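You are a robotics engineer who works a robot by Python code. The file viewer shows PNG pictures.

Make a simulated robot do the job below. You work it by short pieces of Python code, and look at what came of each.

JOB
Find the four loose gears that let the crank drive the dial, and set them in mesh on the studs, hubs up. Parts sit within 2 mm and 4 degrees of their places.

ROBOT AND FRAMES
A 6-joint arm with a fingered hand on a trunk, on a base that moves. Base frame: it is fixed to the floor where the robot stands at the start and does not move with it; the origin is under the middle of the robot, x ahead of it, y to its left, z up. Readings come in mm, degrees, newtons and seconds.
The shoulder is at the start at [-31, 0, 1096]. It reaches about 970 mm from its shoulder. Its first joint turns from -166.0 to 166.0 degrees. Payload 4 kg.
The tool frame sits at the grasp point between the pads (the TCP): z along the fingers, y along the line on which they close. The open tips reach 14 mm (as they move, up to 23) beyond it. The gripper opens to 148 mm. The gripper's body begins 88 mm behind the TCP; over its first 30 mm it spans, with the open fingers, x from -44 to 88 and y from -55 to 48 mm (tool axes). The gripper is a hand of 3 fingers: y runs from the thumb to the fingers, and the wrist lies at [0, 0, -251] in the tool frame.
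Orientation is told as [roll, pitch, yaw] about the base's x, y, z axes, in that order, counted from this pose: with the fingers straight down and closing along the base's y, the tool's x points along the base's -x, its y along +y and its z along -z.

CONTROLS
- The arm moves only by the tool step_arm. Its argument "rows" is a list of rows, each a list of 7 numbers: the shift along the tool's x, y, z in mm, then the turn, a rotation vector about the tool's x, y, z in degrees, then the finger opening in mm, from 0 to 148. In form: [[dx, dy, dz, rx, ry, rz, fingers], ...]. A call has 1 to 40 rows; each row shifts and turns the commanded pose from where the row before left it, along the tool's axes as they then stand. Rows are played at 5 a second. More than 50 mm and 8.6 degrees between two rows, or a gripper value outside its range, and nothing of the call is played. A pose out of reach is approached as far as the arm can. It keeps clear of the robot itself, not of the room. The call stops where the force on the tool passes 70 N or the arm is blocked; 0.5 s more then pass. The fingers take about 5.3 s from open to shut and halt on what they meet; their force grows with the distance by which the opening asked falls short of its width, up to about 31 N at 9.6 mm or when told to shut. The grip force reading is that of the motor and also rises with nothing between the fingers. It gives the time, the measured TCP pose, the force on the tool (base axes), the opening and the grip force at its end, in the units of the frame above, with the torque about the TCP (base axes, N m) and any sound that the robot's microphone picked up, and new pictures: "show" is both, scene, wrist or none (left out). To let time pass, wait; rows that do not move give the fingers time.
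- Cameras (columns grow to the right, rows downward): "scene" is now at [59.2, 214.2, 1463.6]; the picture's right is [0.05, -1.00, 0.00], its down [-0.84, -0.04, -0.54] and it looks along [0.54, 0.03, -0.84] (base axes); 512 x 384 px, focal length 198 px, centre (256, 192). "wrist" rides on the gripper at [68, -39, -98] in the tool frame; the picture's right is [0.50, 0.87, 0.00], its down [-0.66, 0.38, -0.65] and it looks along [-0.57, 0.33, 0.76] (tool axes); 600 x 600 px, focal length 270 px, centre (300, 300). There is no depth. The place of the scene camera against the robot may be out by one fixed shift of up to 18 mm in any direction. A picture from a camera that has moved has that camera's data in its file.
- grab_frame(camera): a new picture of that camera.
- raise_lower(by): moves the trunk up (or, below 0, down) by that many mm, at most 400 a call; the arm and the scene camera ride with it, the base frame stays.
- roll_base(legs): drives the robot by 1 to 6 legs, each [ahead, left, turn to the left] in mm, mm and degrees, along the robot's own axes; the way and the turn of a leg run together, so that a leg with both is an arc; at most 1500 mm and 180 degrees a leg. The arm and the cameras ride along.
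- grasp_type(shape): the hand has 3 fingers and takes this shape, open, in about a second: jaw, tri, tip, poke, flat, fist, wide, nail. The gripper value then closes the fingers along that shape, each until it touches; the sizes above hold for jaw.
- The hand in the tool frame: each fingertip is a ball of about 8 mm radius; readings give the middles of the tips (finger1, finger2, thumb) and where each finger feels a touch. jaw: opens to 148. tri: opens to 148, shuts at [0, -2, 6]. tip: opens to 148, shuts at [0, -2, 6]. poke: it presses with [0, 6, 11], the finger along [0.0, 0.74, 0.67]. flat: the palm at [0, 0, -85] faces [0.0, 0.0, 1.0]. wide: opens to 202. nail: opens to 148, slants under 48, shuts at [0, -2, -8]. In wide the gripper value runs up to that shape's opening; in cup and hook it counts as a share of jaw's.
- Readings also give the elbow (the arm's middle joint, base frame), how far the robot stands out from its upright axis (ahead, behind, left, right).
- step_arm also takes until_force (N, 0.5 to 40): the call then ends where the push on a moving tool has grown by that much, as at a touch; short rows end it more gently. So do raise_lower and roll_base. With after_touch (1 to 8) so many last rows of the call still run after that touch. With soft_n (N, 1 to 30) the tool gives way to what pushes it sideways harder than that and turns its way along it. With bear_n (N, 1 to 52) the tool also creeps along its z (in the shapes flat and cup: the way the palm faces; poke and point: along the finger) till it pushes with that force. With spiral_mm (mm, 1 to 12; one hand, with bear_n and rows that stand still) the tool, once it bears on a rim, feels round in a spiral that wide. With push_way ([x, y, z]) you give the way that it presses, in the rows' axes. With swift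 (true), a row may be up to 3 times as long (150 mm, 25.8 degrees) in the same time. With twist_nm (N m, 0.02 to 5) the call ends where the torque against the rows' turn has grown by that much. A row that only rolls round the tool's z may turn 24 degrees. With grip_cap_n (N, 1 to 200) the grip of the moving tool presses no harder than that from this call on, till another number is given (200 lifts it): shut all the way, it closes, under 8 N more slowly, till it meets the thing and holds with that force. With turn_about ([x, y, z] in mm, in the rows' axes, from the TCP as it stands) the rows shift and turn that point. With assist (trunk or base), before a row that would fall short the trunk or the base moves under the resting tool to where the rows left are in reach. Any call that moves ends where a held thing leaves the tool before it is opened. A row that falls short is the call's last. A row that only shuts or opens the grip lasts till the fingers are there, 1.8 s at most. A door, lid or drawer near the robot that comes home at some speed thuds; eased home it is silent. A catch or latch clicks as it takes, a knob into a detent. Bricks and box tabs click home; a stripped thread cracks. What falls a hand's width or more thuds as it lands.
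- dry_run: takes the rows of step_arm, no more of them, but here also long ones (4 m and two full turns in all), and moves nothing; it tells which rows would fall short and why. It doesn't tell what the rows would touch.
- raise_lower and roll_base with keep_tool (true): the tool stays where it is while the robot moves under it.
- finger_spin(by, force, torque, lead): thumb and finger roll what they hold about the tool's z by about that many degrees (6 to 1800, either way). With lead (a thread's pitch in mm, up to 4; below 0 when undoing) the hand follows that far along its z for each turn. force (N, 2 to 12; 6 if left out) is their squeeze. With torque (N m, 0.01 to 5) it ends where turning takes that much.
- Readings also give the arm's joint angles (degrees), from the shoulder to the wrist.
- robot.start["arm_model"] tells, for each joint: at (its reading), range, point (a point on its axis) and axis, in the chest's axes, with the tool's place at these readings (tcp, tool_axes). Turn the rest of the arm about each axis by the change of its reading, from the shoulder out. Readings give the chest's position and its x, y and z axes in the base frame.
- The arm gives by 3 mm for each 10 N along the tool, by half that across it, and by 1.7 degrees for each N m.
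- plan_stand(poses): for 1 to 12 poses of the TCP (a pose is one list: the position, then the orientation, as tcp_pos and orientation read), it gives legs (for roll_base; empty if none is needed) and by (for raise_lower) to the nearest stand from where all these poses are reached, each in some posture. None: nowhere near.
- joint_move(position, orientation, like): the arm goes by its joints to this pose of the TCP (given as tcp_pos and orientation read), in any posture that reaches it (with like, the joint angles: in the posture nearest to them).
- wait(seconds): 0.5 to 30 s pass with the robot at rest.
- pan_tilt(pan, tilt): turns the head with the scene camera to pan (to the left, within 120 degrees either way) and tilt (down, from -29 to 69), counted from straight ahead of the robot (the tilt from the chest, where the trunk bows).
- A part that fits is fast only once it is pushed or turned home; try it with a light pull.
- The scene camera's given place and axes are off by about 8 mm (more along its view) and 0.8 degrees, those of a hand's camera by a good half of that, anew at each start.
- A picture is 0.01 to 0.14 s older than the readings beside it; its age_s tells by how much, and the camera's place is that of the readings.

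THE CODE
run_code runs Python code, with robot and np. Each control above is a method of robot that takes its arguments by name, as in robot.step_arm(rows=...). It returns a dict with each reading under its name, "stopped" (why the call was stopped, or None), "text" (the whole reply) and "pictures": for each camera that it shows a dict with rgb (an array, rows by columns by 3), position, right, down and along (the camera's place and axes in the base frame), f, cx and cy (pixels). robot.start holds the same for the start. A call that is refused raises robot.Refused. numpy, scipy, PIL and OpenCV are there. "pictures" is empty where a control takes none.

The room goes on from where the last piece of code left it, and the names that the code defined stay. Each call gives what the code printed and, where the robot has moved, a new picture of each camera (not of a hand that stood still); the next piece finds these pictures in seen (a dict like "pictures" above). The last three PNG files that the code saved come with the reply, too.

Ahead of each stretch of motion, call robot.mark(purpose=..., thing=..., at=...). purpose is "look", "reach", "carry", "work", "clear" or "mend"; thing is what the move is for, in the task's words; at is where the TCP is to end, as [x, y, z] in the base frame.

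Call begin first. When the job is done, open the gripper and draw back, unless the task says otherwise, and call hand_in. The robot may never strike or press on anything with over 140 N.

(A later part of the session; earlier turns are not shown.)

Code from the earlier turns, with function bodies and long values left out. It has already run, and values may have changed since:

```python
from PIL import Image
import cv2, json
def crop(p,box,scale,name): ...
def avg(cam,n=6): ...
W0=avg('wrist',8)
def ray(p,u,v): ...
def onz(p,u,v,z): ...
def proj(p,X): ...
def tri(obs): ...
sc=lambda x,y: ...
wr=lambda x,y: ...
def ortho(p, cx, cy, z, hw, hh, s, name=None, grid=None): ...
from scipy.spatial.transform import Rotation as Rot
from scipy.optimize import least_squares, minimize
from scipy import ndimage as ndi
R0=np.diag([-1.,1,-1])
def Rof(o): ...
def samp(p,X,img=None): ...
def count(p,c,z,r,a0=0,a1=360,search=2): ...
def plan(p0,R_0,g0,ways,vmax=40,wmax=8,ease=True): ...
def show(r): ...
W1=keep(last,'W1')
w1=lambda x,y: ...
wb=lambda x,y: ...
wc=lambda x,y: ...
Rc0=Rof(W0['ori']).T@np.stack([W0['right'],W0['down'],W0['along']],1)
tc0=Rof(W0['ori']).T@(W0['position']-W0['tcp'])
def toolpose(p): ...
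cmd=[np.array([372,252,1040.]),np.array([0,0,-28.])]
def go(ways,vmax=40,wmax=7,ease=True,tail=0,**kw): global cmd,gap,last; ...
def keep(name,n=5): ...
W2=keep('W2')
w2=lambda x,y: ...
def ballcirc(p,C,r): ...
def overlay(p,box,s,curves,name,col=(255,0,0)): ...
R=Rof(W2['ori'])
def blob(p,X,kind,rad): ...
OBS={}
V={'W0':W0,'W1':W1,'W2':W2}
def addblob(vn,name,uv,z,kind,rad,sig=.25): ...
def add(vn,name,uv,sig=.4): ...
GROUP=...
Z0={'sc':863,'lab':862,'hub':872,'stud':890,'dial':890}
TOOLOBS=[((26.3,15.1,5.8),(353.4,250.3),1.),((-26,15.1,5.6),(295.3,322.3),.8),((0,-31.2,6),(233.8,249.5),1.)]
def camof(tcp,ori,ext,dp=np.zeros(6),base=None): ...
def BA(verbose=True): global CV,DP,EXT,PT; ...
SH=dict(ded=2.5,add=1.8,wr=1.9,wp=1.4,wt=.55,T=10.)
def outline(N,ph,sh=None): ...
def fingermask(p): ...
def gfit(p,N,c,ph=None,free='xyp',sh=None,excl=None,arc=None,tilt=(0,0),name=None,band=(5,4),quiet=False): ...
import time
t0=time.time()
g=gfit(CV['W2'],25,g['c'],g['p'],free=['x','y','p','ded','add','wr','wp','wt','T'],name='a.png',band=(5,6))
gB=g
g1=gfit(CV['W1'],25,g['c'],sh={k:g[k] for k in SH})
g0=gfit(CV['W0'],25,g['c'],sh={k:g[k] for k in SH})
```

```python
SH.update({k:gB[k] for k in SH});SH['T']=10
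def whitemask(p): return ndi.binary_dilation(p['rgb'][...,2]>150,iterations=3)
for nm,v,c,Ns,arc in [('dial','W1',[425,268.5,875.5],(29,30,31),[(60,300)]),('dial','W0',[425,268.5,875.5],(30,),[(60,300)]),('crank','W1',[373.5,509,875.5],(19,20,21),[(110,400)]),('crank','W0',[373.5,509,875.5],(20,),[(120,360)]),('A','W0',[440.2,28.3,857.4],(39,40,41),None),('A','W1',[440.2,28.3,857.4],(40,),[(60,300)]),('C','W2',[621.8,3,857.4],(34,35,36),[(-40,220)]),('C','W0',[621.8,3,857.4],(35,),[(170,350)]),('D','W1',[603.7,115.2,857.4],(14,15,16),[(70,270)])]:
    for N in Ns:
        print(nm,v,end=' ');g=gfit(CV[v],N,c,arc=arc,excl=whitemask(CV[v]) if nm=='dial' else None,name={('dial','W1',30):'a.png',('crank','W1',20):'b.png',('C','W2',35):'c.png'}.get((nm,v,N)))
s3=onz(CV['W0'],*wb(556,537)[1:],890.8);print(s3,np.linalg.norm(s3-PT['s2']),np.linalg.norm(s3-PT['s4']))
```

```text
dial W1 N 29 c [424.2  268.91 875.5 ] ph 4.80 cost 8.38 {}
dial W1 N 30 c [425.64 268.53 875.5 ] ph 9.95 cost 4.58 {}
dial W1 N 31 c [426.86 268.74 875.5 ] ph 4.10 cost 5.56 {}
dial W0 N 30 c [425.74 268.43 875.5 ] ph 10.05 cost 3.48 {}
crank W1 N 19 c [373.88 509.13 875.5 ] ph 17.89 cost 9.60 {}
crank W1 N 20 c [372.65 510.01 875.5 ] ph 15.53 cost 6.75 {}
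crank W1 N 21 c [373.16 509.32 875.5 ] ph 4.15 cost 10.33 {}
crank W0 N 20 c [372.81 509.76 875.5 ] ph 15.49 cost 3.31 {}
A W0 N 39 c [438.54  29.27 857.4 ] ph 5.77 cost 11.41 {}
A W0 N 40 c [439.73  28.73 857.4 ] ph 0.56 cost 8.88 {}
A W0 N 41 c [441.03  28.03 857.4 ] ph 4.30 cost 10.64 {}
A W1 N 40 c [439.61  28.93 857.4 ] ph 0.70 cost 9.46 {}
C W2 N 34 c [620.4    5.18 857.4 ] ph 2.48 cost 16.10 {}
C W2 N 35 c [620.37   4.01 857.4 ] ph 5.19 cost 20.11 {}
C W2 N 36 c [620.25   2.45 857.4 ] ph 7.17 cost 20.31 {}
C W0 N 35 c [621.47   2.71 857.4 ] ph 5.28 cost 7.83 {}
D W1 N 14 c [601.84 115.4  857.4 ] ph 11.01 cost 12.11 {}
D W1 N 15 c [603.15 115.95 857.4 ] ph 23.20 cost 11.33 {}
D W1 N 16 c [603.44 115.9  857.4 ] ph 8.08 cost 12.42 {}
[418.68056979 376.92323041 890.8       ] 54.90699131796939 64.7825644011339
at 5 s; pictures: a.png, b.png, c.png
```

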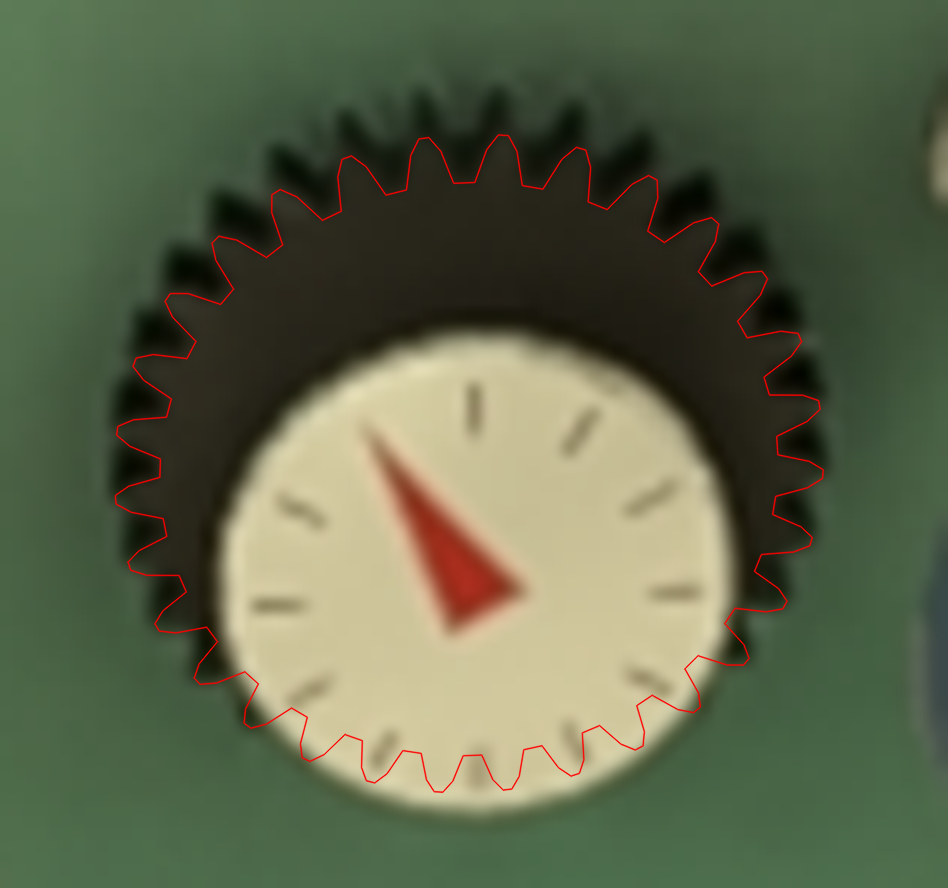

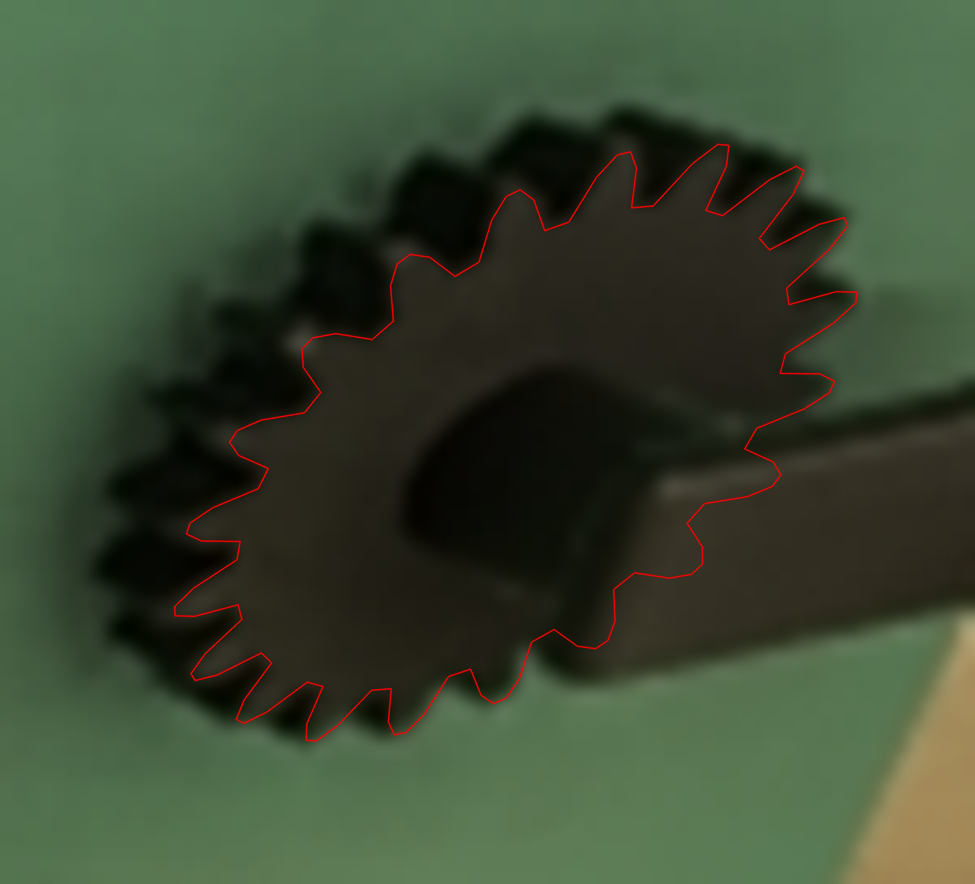

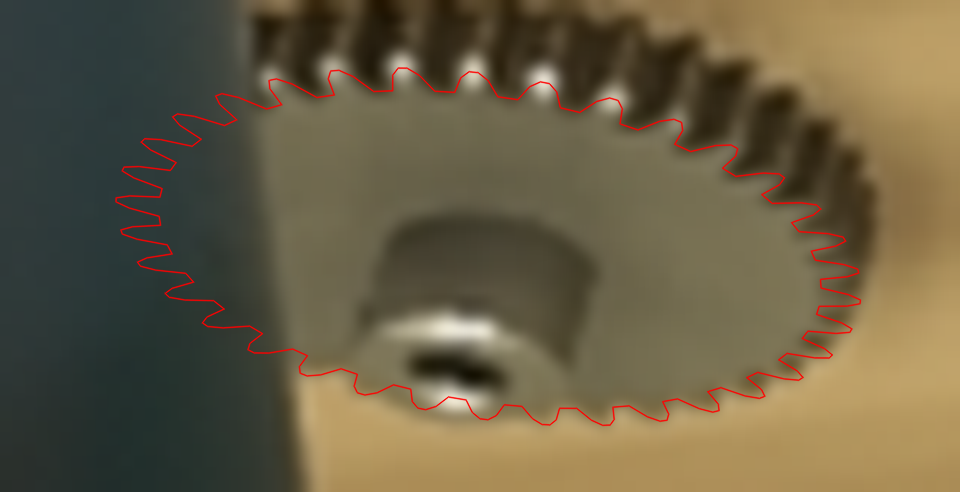

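```python
ST={'crank':np.array([372.8,509.7]),'s1':PT['s1'][:2],'s2':PT['s2'][:2],'s3':s3[:2],'s4':PT['s4'][:2],'dial':np.array([425.6,268.5])}
NT={'crank':20,'s1':35,'s2':15,'s3':40,'s4':25,'dial':30}
def meshph(i,phi,j):
    d=ST[j]-ST[i];al=np.degrees(np.arctan2(d[1],d[0]));a=(al-phi)*NT[i]/360
    return (al+180-(0.5-a)*360/NT[j])%(360/NT[j])
p4=meshph('dial',10,'s4');p3=meshph('s4',p4,'s3');p2=meshph('s3',p3,'s2');p1=meshph('s2',p2,'s1');print(p4,p3,p2,p1,meshph('crank',15.5,'s1'))
robot.mark(purpose='reach',thing='loose gear with 25 teeth',at=[382.5,130,872])
go([((382.3,129.8,895),-28,33),((382.3,129.8,877),-28,33)],vmax=14)
go([((382.3,129.8,868),-28,33)],vmax=1,ease=False,until_force=2.5)
W3=keep('W3')
crop(W3,(170,170,430,380),4.5,'a.png')
```

```text
8.926734934886111 6.12044531284829 11.808700910483367 5.412569938977475 4.165837181797983
t: 6.5
tcp_pos: [382.4, 129.9, 876.5]
orientation: [0.1, 0.2, -28.1]
contact_force: [0.5, 0.0, 0.1]
ft_torque: [0.0, -0.01, -0.01]
finger_gap: 33.6
grip_force: 0.0
shape: jaw
fingertips: [[20.4, 11.9, 6.6], [-20.8, 11.8, 5.5], [0.3, -25.1, 5.7]]
t: 7.9
tcp_pos: [383.6, 130.5, 876.4]
orientation: [0.2, 0.2, -28.1]
contact_force: [0.0, -0.3, 0.0]
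ft_torque: [0.0, -0.03, 0.03]
finger_gap: 34.1
grip_force: 0.0
shape: jaw
fingertips: [[21.1, 13.1, 5.5], [-22.2, 12.9, 6.5], [0.3, -25.1, 5.7]]
touch: [-, -, [1.6, -27.4, 15.9]]
stopped in row 4: the force on the tool changed by as much as was asked; the commanded pose now lies on the row's line, as far along as the tool got
W3 tool from cam [382.48 129.56 874.68] [  0.1    0.08 -28.15]
at 8 s; pictures: scene, wrist, a.png
```

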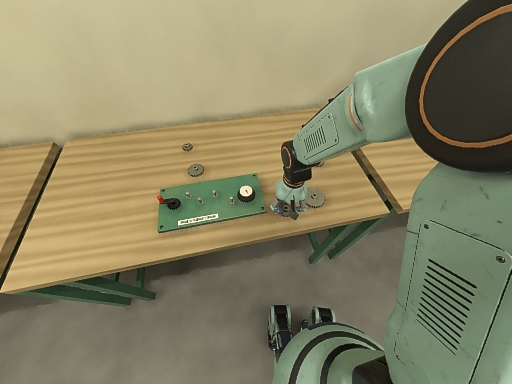

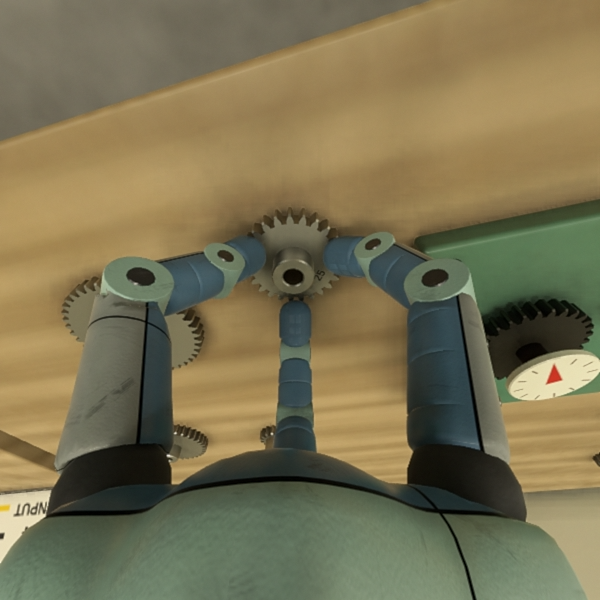

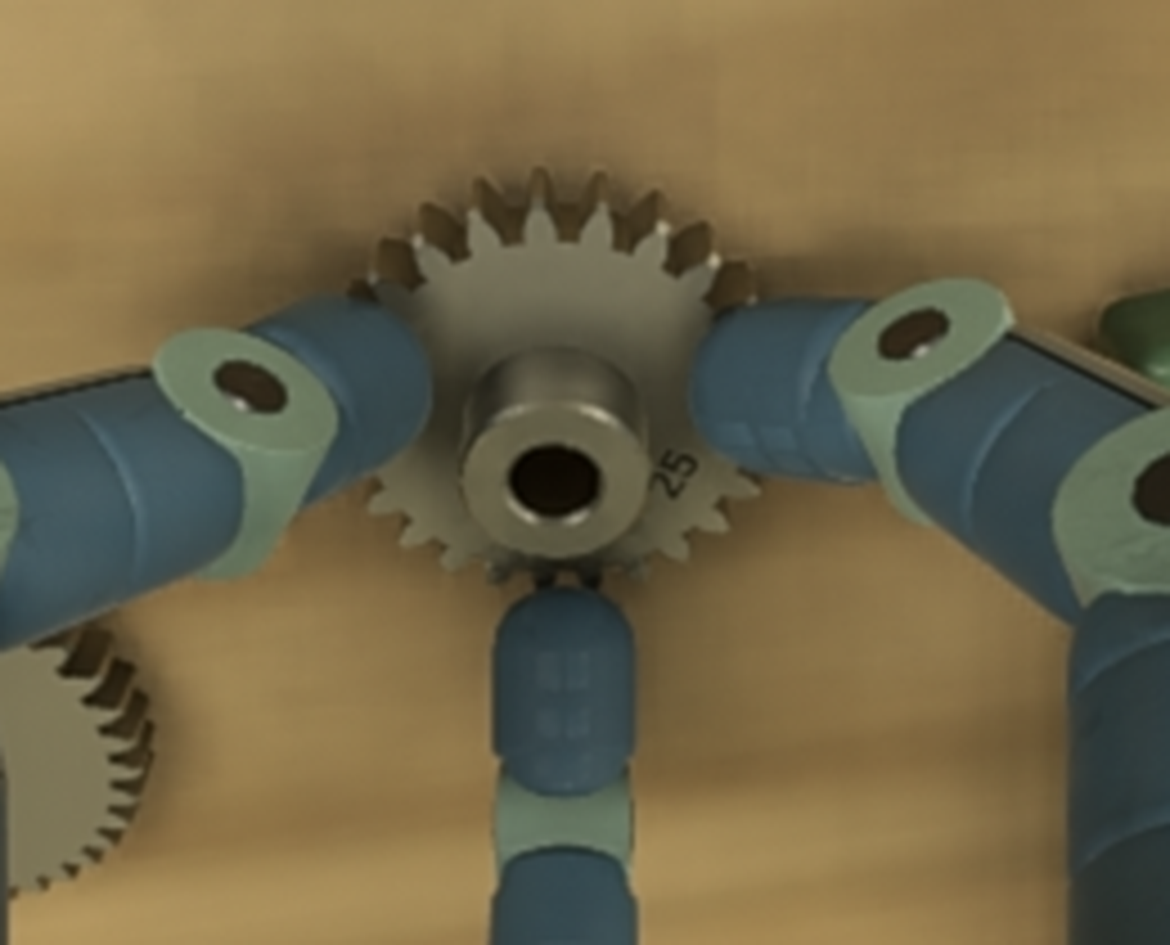

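```python
cmd[0][2]=875.
go([((382.3,129.3,875.3),-28,13)],ease=False,tail=2)
W4=keep('W4')
crop(W4,(170,170,430,380),4.5,'a.png')
for p in (W3,W4):
    c=camof([0,0,0],[0,0,-28],EXT,base=p)
    g=gfit(c,25,[0,-.5,-16.5],free='xyzp',name='b.png')
    g=gfit(c,25,g['c'],g['p'],free='xyzpab',name='b.png')
    print(blob(c,np.array([0,0,g['c'][2]+11]),'dark',9))
```

```text
t: 9.1
tcp_pos: [383.5, 130.4, 875.9]
orientation: [0.2, 0.2, -28.1]
contact_force: [0.2, 0.7, 0.0]
mean force: [-0.13, -0.07, 0.01]
ft_torque: [-0.01, -0.02, -0.01]
finger_gap: 24.4
grip_force: 31.2
shape: jaw
fingertips: [[13.8, 8.2, 2.5], [-11.7, 6.7, 2.5], [0.0, -15.1, 4.2]]
touch: [[9.2, 5.1, 2.7], [-8.5, 5.6, 3.3], [0.4, -11.3, 3.0]]
W4 tool from cam [382.48 129.47 874.28] [  0.11   0.08 -28.15]
N 25 c [ -0.74  -0.4  -16.16] ph 13.35 cost 9.22 {}
N 25 c [  0.4   -0.8  -18.34] ph 12.47 cost 8.22 {'a': 0.23, 'b': -0.54}
(array([ 0.45205339, -0.72025154, -7.3415467 ]), np.float64(9.843046866046675))
N 25 c [  2.46  -0.13 -18.22] ph 3.96 cost 14.05 {}
N 25 c [  2.47   0.05 -17.52] ph 4.37 cost 13.27 {'a': 0.06, 'b': -3.2}
(array([ 2.42403957,  0.10688111, -6.5208208 ]), np.float64(10.189637186847))
at 9 s; pictures: scene, wrist, a.png, b.png
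```

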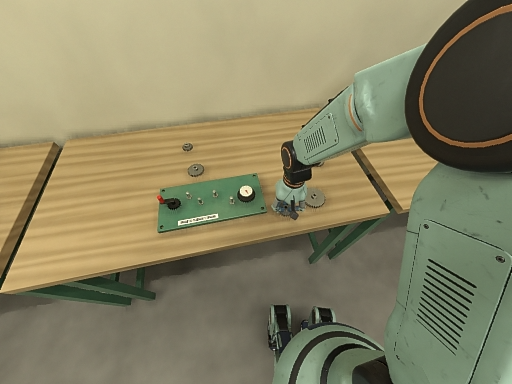

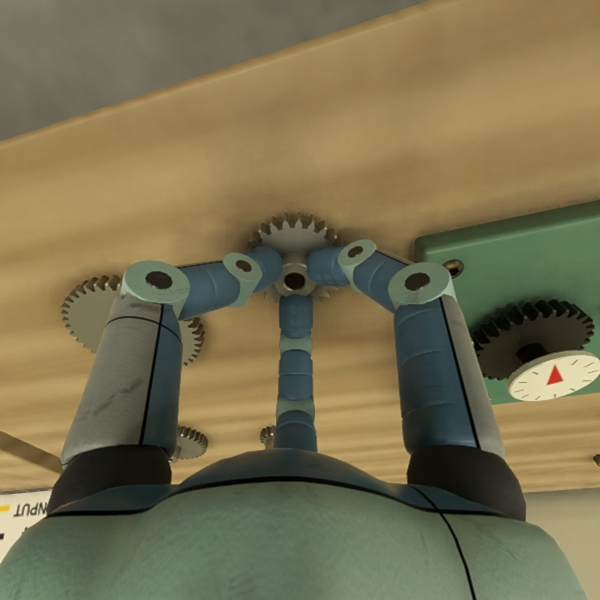

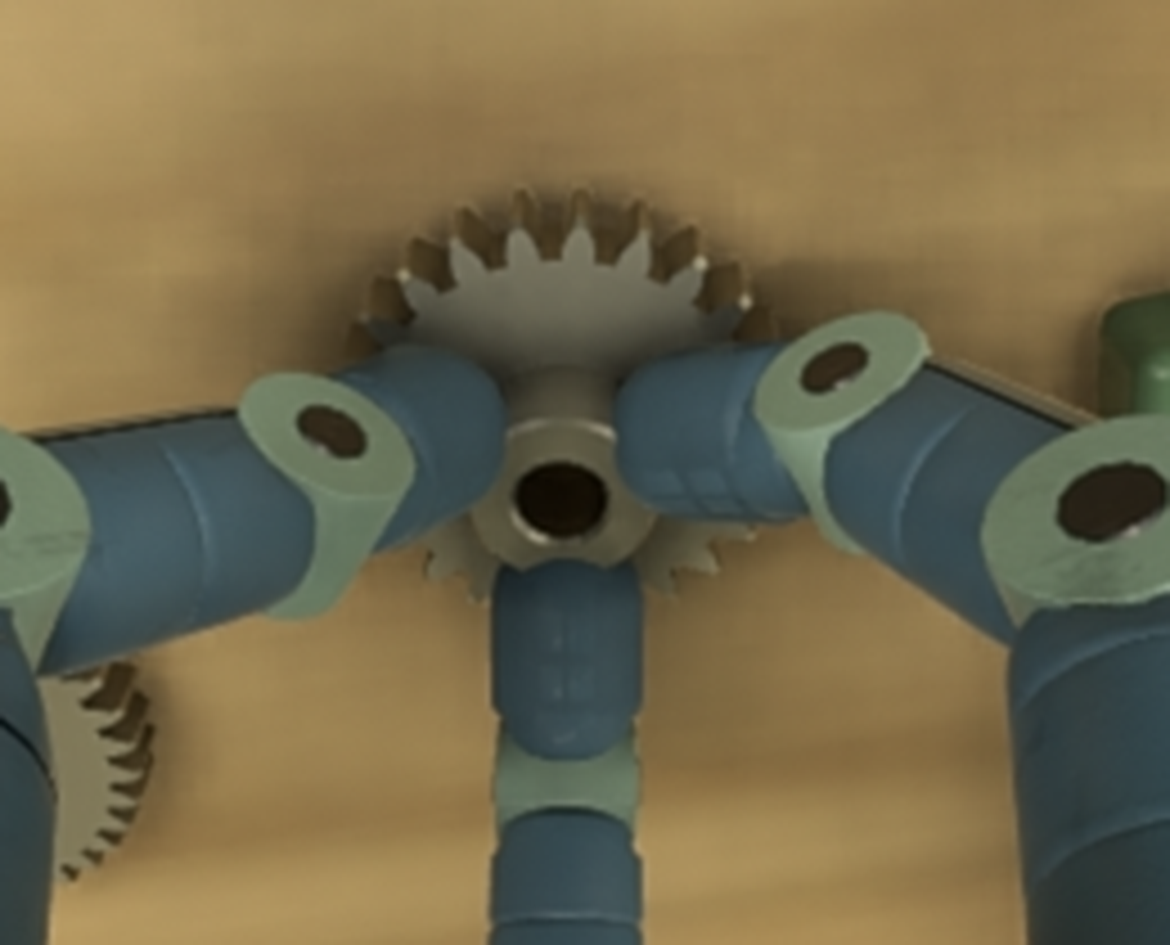

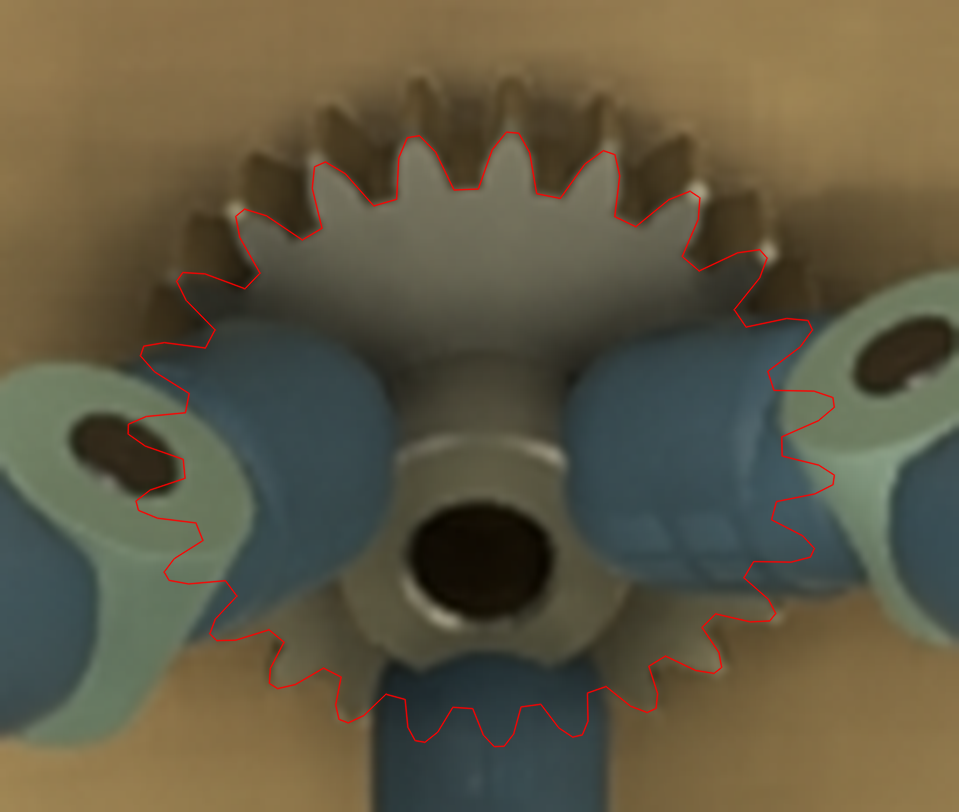

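```python
def toolcam(p,ext=None):
    c=camof([0,0,0],[0,0,0],EXT if ext is None else ext,base=p)
    for k in('position','right','down','along'): c[k]=R0@c[k]
    return c
def sideview(p,xp=0,s=7):
    c=toolcam(p);jj,ii=np.meshgrid(np.arange(100*s),np.arange(70*s))
    X=np.stack([np.full(ii.shape,float(xp)),-85+jj/s,-45+ii/s],-1);uv=proj(c,X).astype(np.float32)-.5
    im=cv2.remap(p['rgb'],uv[...,0],uv[...,1],cv2.INTER_CUBIC)
    for y in range(-80,11,10):
        for z in range(-40,21,10): cv2.circle(im,(int((y+85)*s),int((z+45)*s)),2 if y and z else 3,(255,0,0) if y and z else (255,255,0),-1)
    return im
Image.fromarray(np.vstack([np.hstack([sideview(W1,8.5),sideview(W2,8.5)]),np.hstack([sideview(W3,8.5),sideview(W4,8.5)])])).save('a.png')
S2=avg('scene',6);crop(S2,(255,175,330,230),14,'b.png')
```

```text
at 9 s; pictures: a.png, b.png
```

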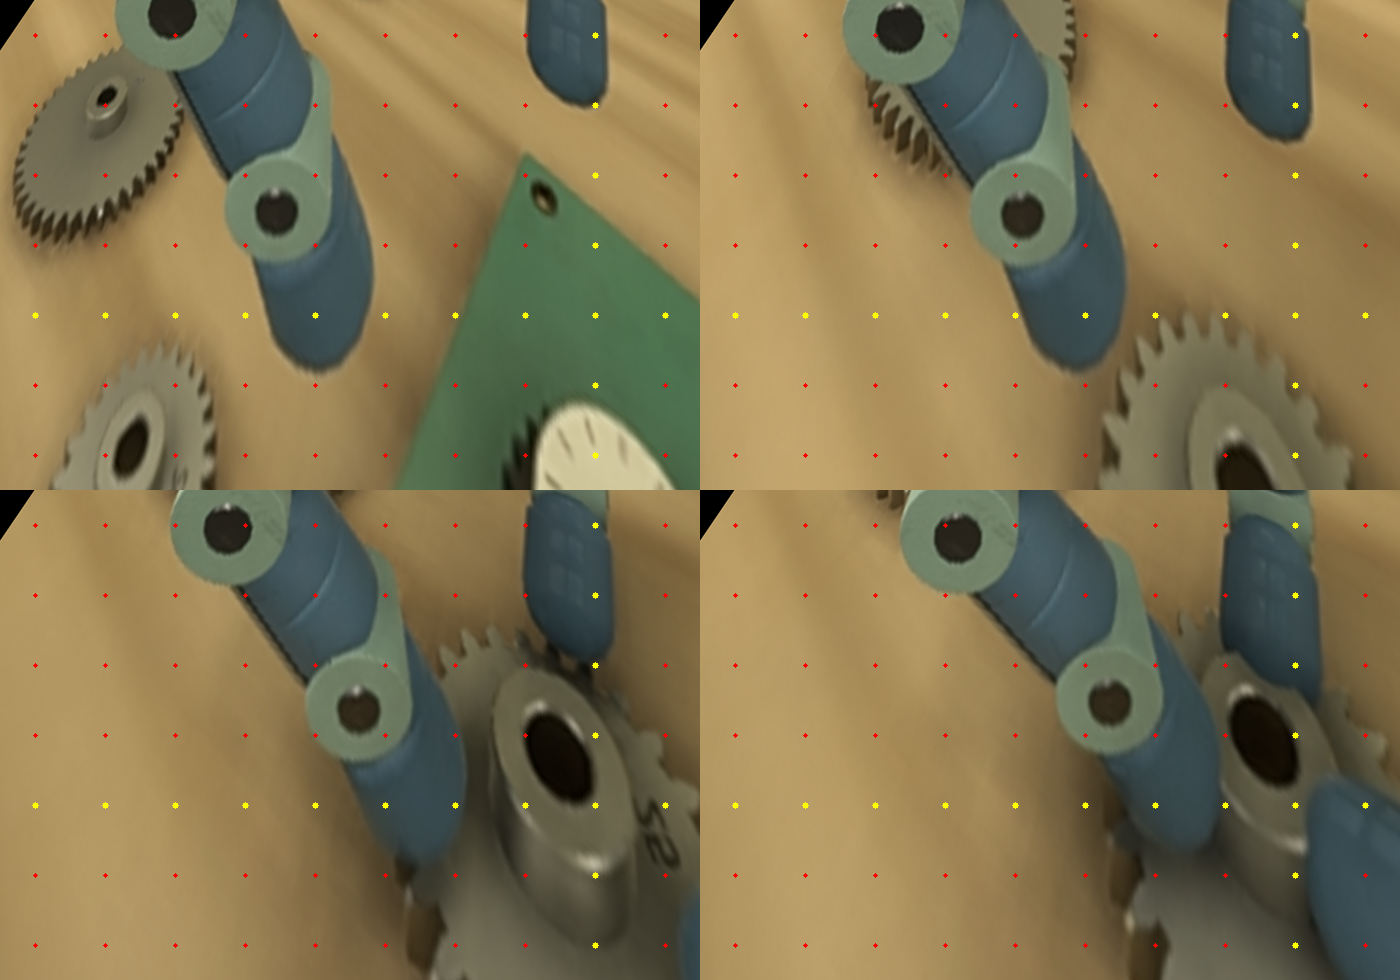

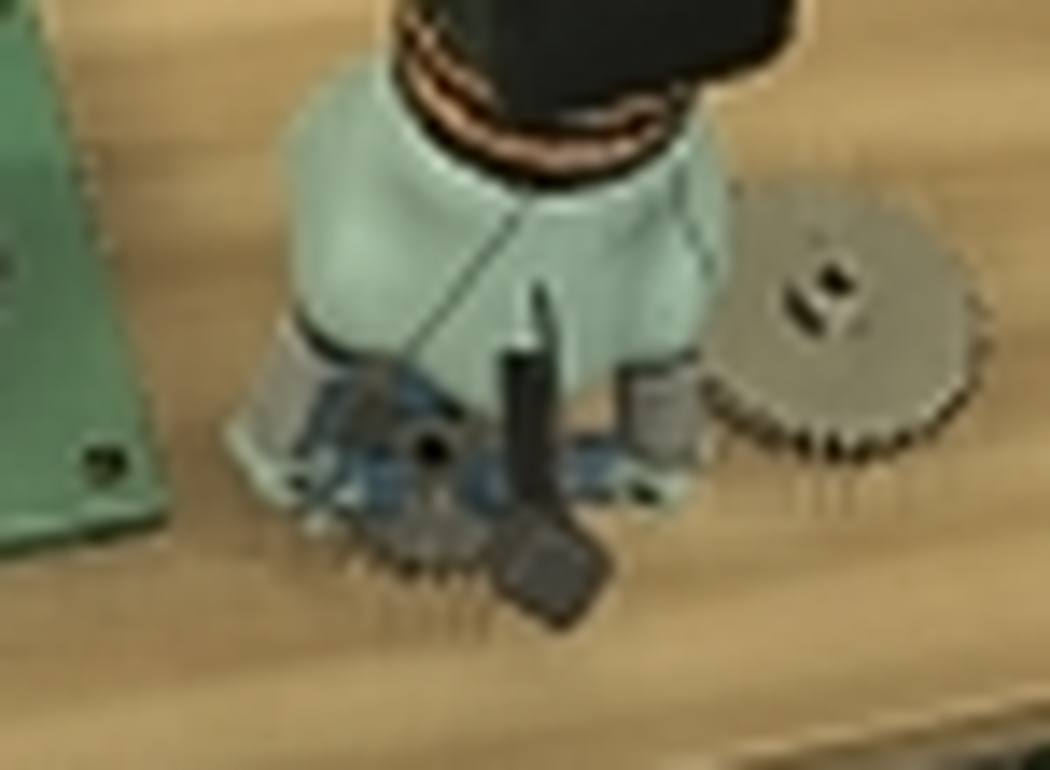

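```python
robot.mark(purpose='carry',thing='gear with 25 teeth, to the stud next to the dial',at=[396,315.5,893])
go([((382.5,131,903),-27,13)],vmax=9)
W5=keep('W5')
crop(W5,(170,170,430,380),4.5,'a.png')
def inhand(p,N,c0=(2,0,-17.5),yaw=-28,ph=None,name='b.png',**kw):
    c=camof([0,0,0],[0,0,yaw],EXT,base=p)
    g=gfit(c,N,c0,ph,free='xyp',**kw)
    g=gfit(c,N,g['c'],g['p'],free='xyzp',name=name,**kw)
    g2=gfit(c,N,g['c'],g['p'],free='xyzpab',**kw)
    print('bore',blob(c,g['c']+[0,0,11],'dark',8));return g
g=inhand(W5,25)
```

```text
t: 10.6
tcp_pos: [382.6, 130.5, 903.3]
orientation: [0.1, 0.0, -27.2]
contact_force: [0.0, -0.2, -2.2]
ft_torque: [-0.01, -0.02, -0.02]
finger_gap: 24.4
grip_force: 31.3
shape: jaw
fingertips: [[13.8, 8.2, 2.5], [-11.7, 6.7, 2.5], [0.0, -15.1, 4.2]]
touch: [[9.0, 5.3, 2.8], [-7.8, 4.9, 2.9], [0.4, -10.9, 3.1]]
W5 tool from cam [381.89 131.07 903.24] [  0.19   0.07 -27.14]
N 25 c [  2.23   0.11 -17.5 ] ph 4.52 cost 12.33 {}
N 25 c [  2.23   0.11 -17.5 ] ph 4.52 cost 12.45 {}
N 25 c [  2.37   0.08 -17.26] ph 4.64 cost 12.06 {'a': 0.38, 'b': -1.97}
bore (array([ 2.37304844,  0.06310496, -6.4985706 ]), np.float64(10.32925432813179))
at 11 s; pictures: scene, wrist, a.png, b.png
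```

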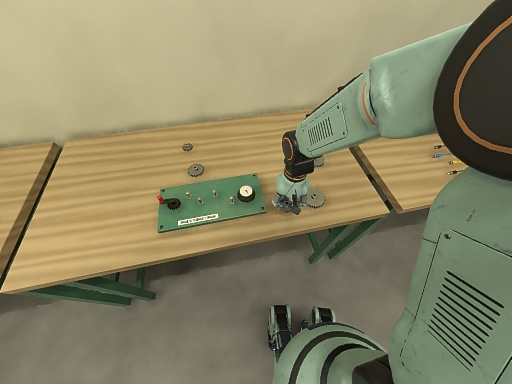

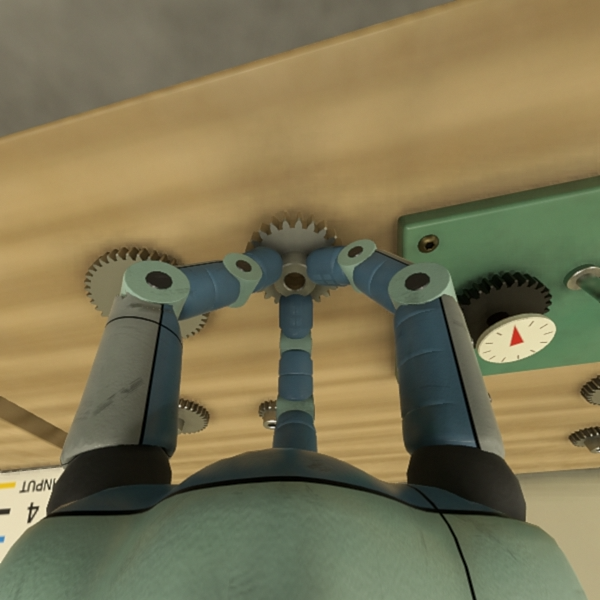

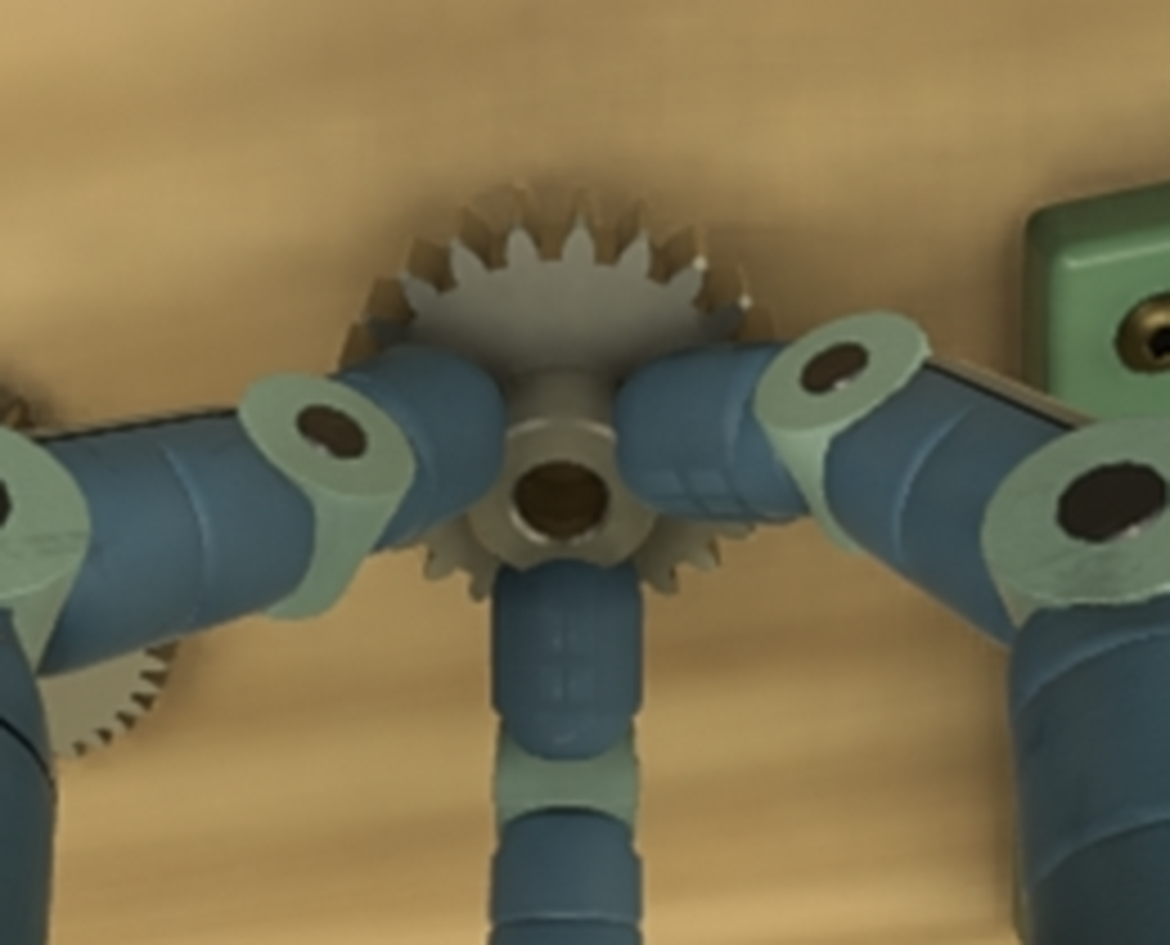

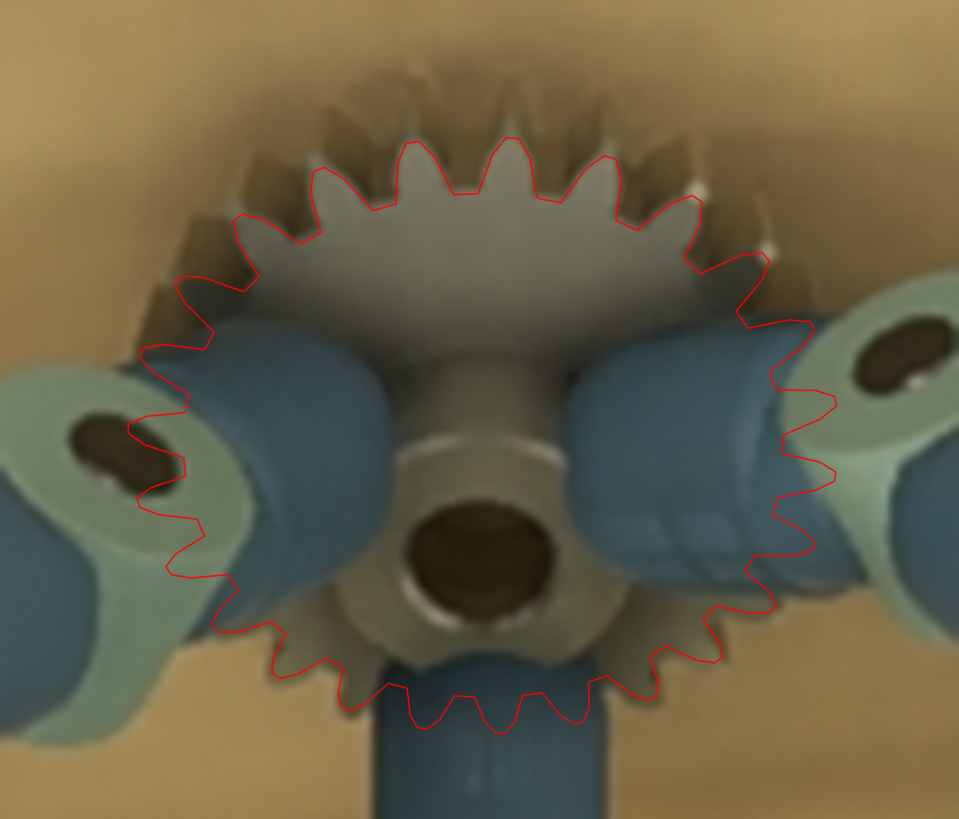

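```python
go([((386,160,945),-26,13),((397,240,965),-24,13),((398,286,960),-23.2,13)],vmax=26)
W6=keep('W6')
crop(W6,(170,130,600,400),3.2,'a.png')
```

```text
t: 12.8
tcp_pos: [397.9, 286.4, 959.4]
orientation: [0.1, 0.0, -23.5]
contact_force: [0.1, 0.4, -1.6]
ft_torque: [0.01, 0.0, 0.05]
finger_gap: 24.4
grip_force: 30.9
shape: jaw
fingertips: [[13.8, 8.2, 2.5], [-11.8, 6.7, 3.4], [0.0, -15.1, 4.2]]
touch: [[8.5, 5.2, 3.0], [-7.9, 5.0, 3.4], [0.6, -10.9, 3.0]]
W6 tool from cam [397.1  285.74 957.71] [ -0.1   -0.07 -23.55]
at 13 s; pictures: scene, wrist, a.png
```

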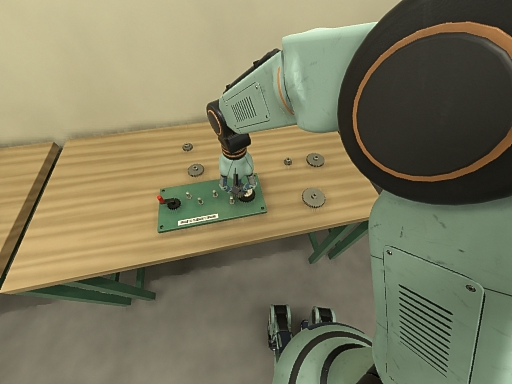

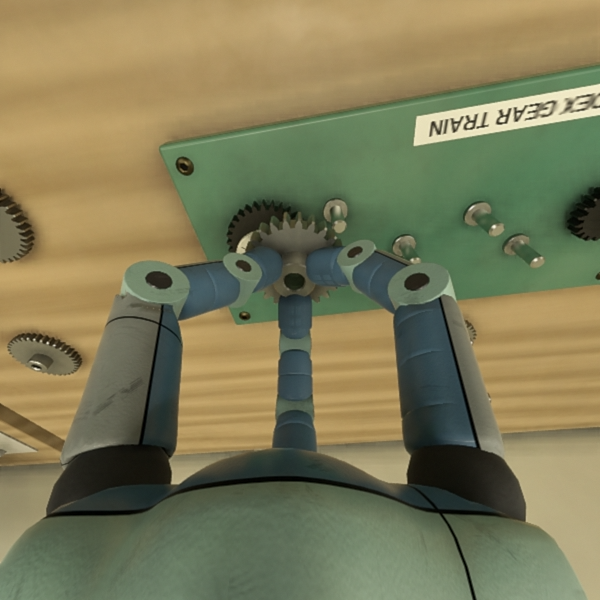

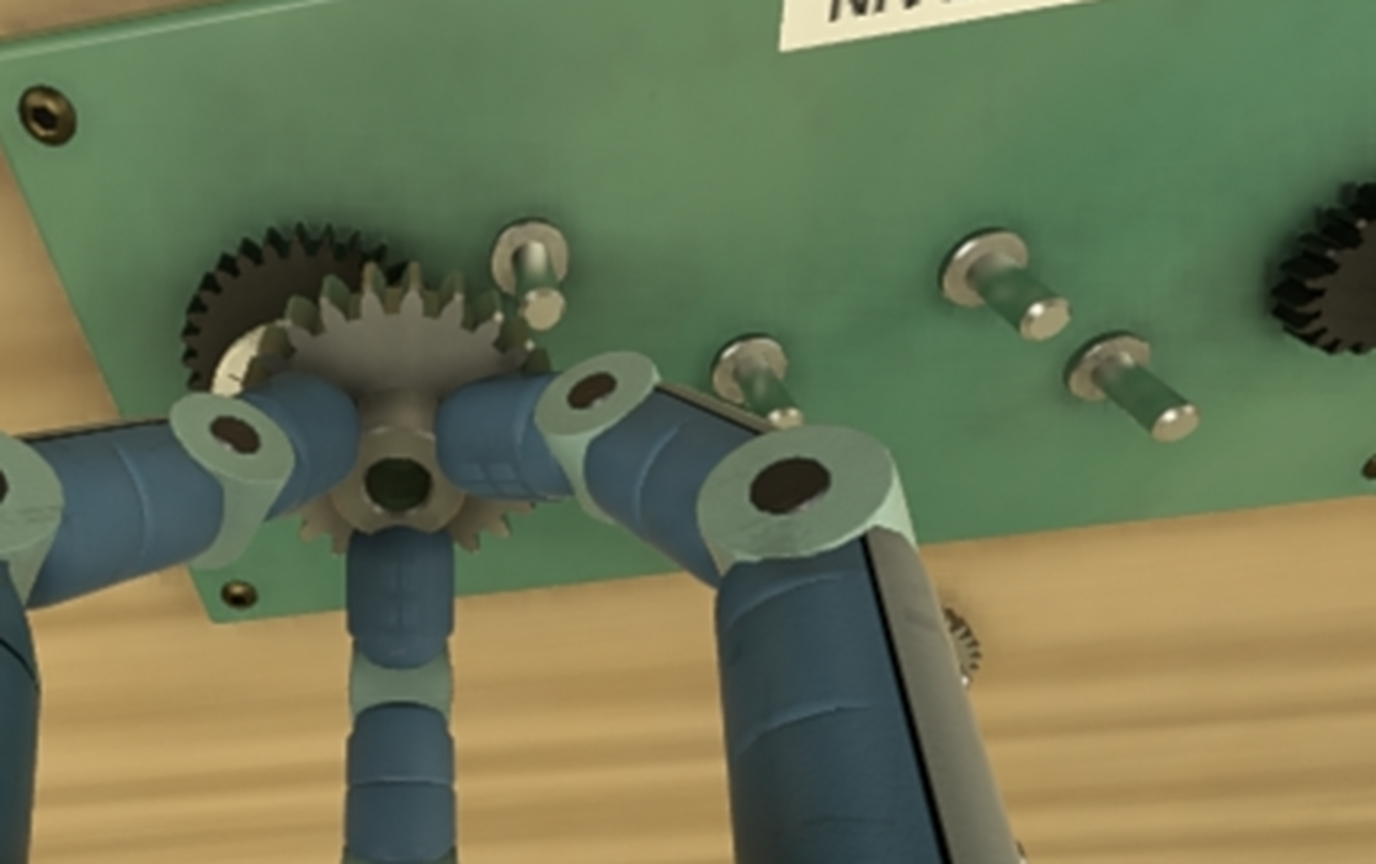

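```python
V.update(W3=W3,W5=W5,W6=W6)
w6=lambda x,y:(170+x/3.2,130+y/3.2)
addblob('W6','scNR',w6(48,116),863,'screw',9);addblob('W6','scFR',w6(239,595),863,'screw',8.5)
addblob('W5','scNR',(428,243),863,'screw',9)
addblob('W6','C',(36,364),868,'dark',8,.5)
for n,uv in [('s4',(543,309)),('s2',(1045,318)),('s1',(1175,423))]: add('W6',n,w6(*uv),.3)
add('W6','lab2',w6(779,52))
BA(False)
def tile(p,Xs,rad,s,rs,name):
    ims=[]
    for X,r in zip(Xs,rs):
        im=ortho(p,X[0],X[1],X[2],rad,rad,s).copy();c=int((rad*s-.5)*16)
        for q in np.atleast_1d(r): cv2.circle(im,(c,c),int(q*s*16),(255,0,0),1,cv2.LINE_AA,4)
        ims.append(im)
    while len(ims)%4: ims.append(ims[0]*0)
    Image.fromarray(np.vstack([np.hstack(ims[i:i+4]) for i in range(0,len(ims),4)])).save(name)
PT['s3']=np.r_[s3[:2],PT['s1'][2]]
Xs=[PT[k] for k in('s1','s2','s3','s4')];print(np.round(Xs,2))
tile(CV['W6'],Xs+[np.r_[X[:2],865.7] for X in Xs],14,12,[5]*4+[9]*4,'a.png')
crop(W6,(400,90,470,160),12,'b.png')
```

```text
W6 scNR [184.95 166.42] [-0.05  0.17] 11.35
W6 scFR [244.75 316.08] [0.06 0.15] 10.99
W5 scNR [428.33 244.19] [0.33 1.19] 11.66
W6 C [ 36.38 366.47] [0.38 2.47] 7.79
ext [ 0.52  2.05 -0.42  0.17  0.22  0.01] sd [0.67 0.56 0.94 0.16 0.19 0.19] cost 15.554021727238299
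W0 [ 0.01 -0.42 -0.06 -0.02  0.02 -0.03]
W1 [ 0.45  0.59 -0.65  0.03 -0.    0.01]
W2 [-0.37 -0.91 -0.04 -0.06 -0.03 -0.04]
W5 [-0.04  0.07  0.02  0.    0.    0.  ]
W6 [-0.01  0.43  1.09  0.04  0.01  0.08]
[[407.97 466.64 889.77]
 [386.9  421.38 889.77]
 [418.68 376.92 889.77]
 [397.29 315.57 889.77]]
at 13 s; pictures: a.png, b.png
```

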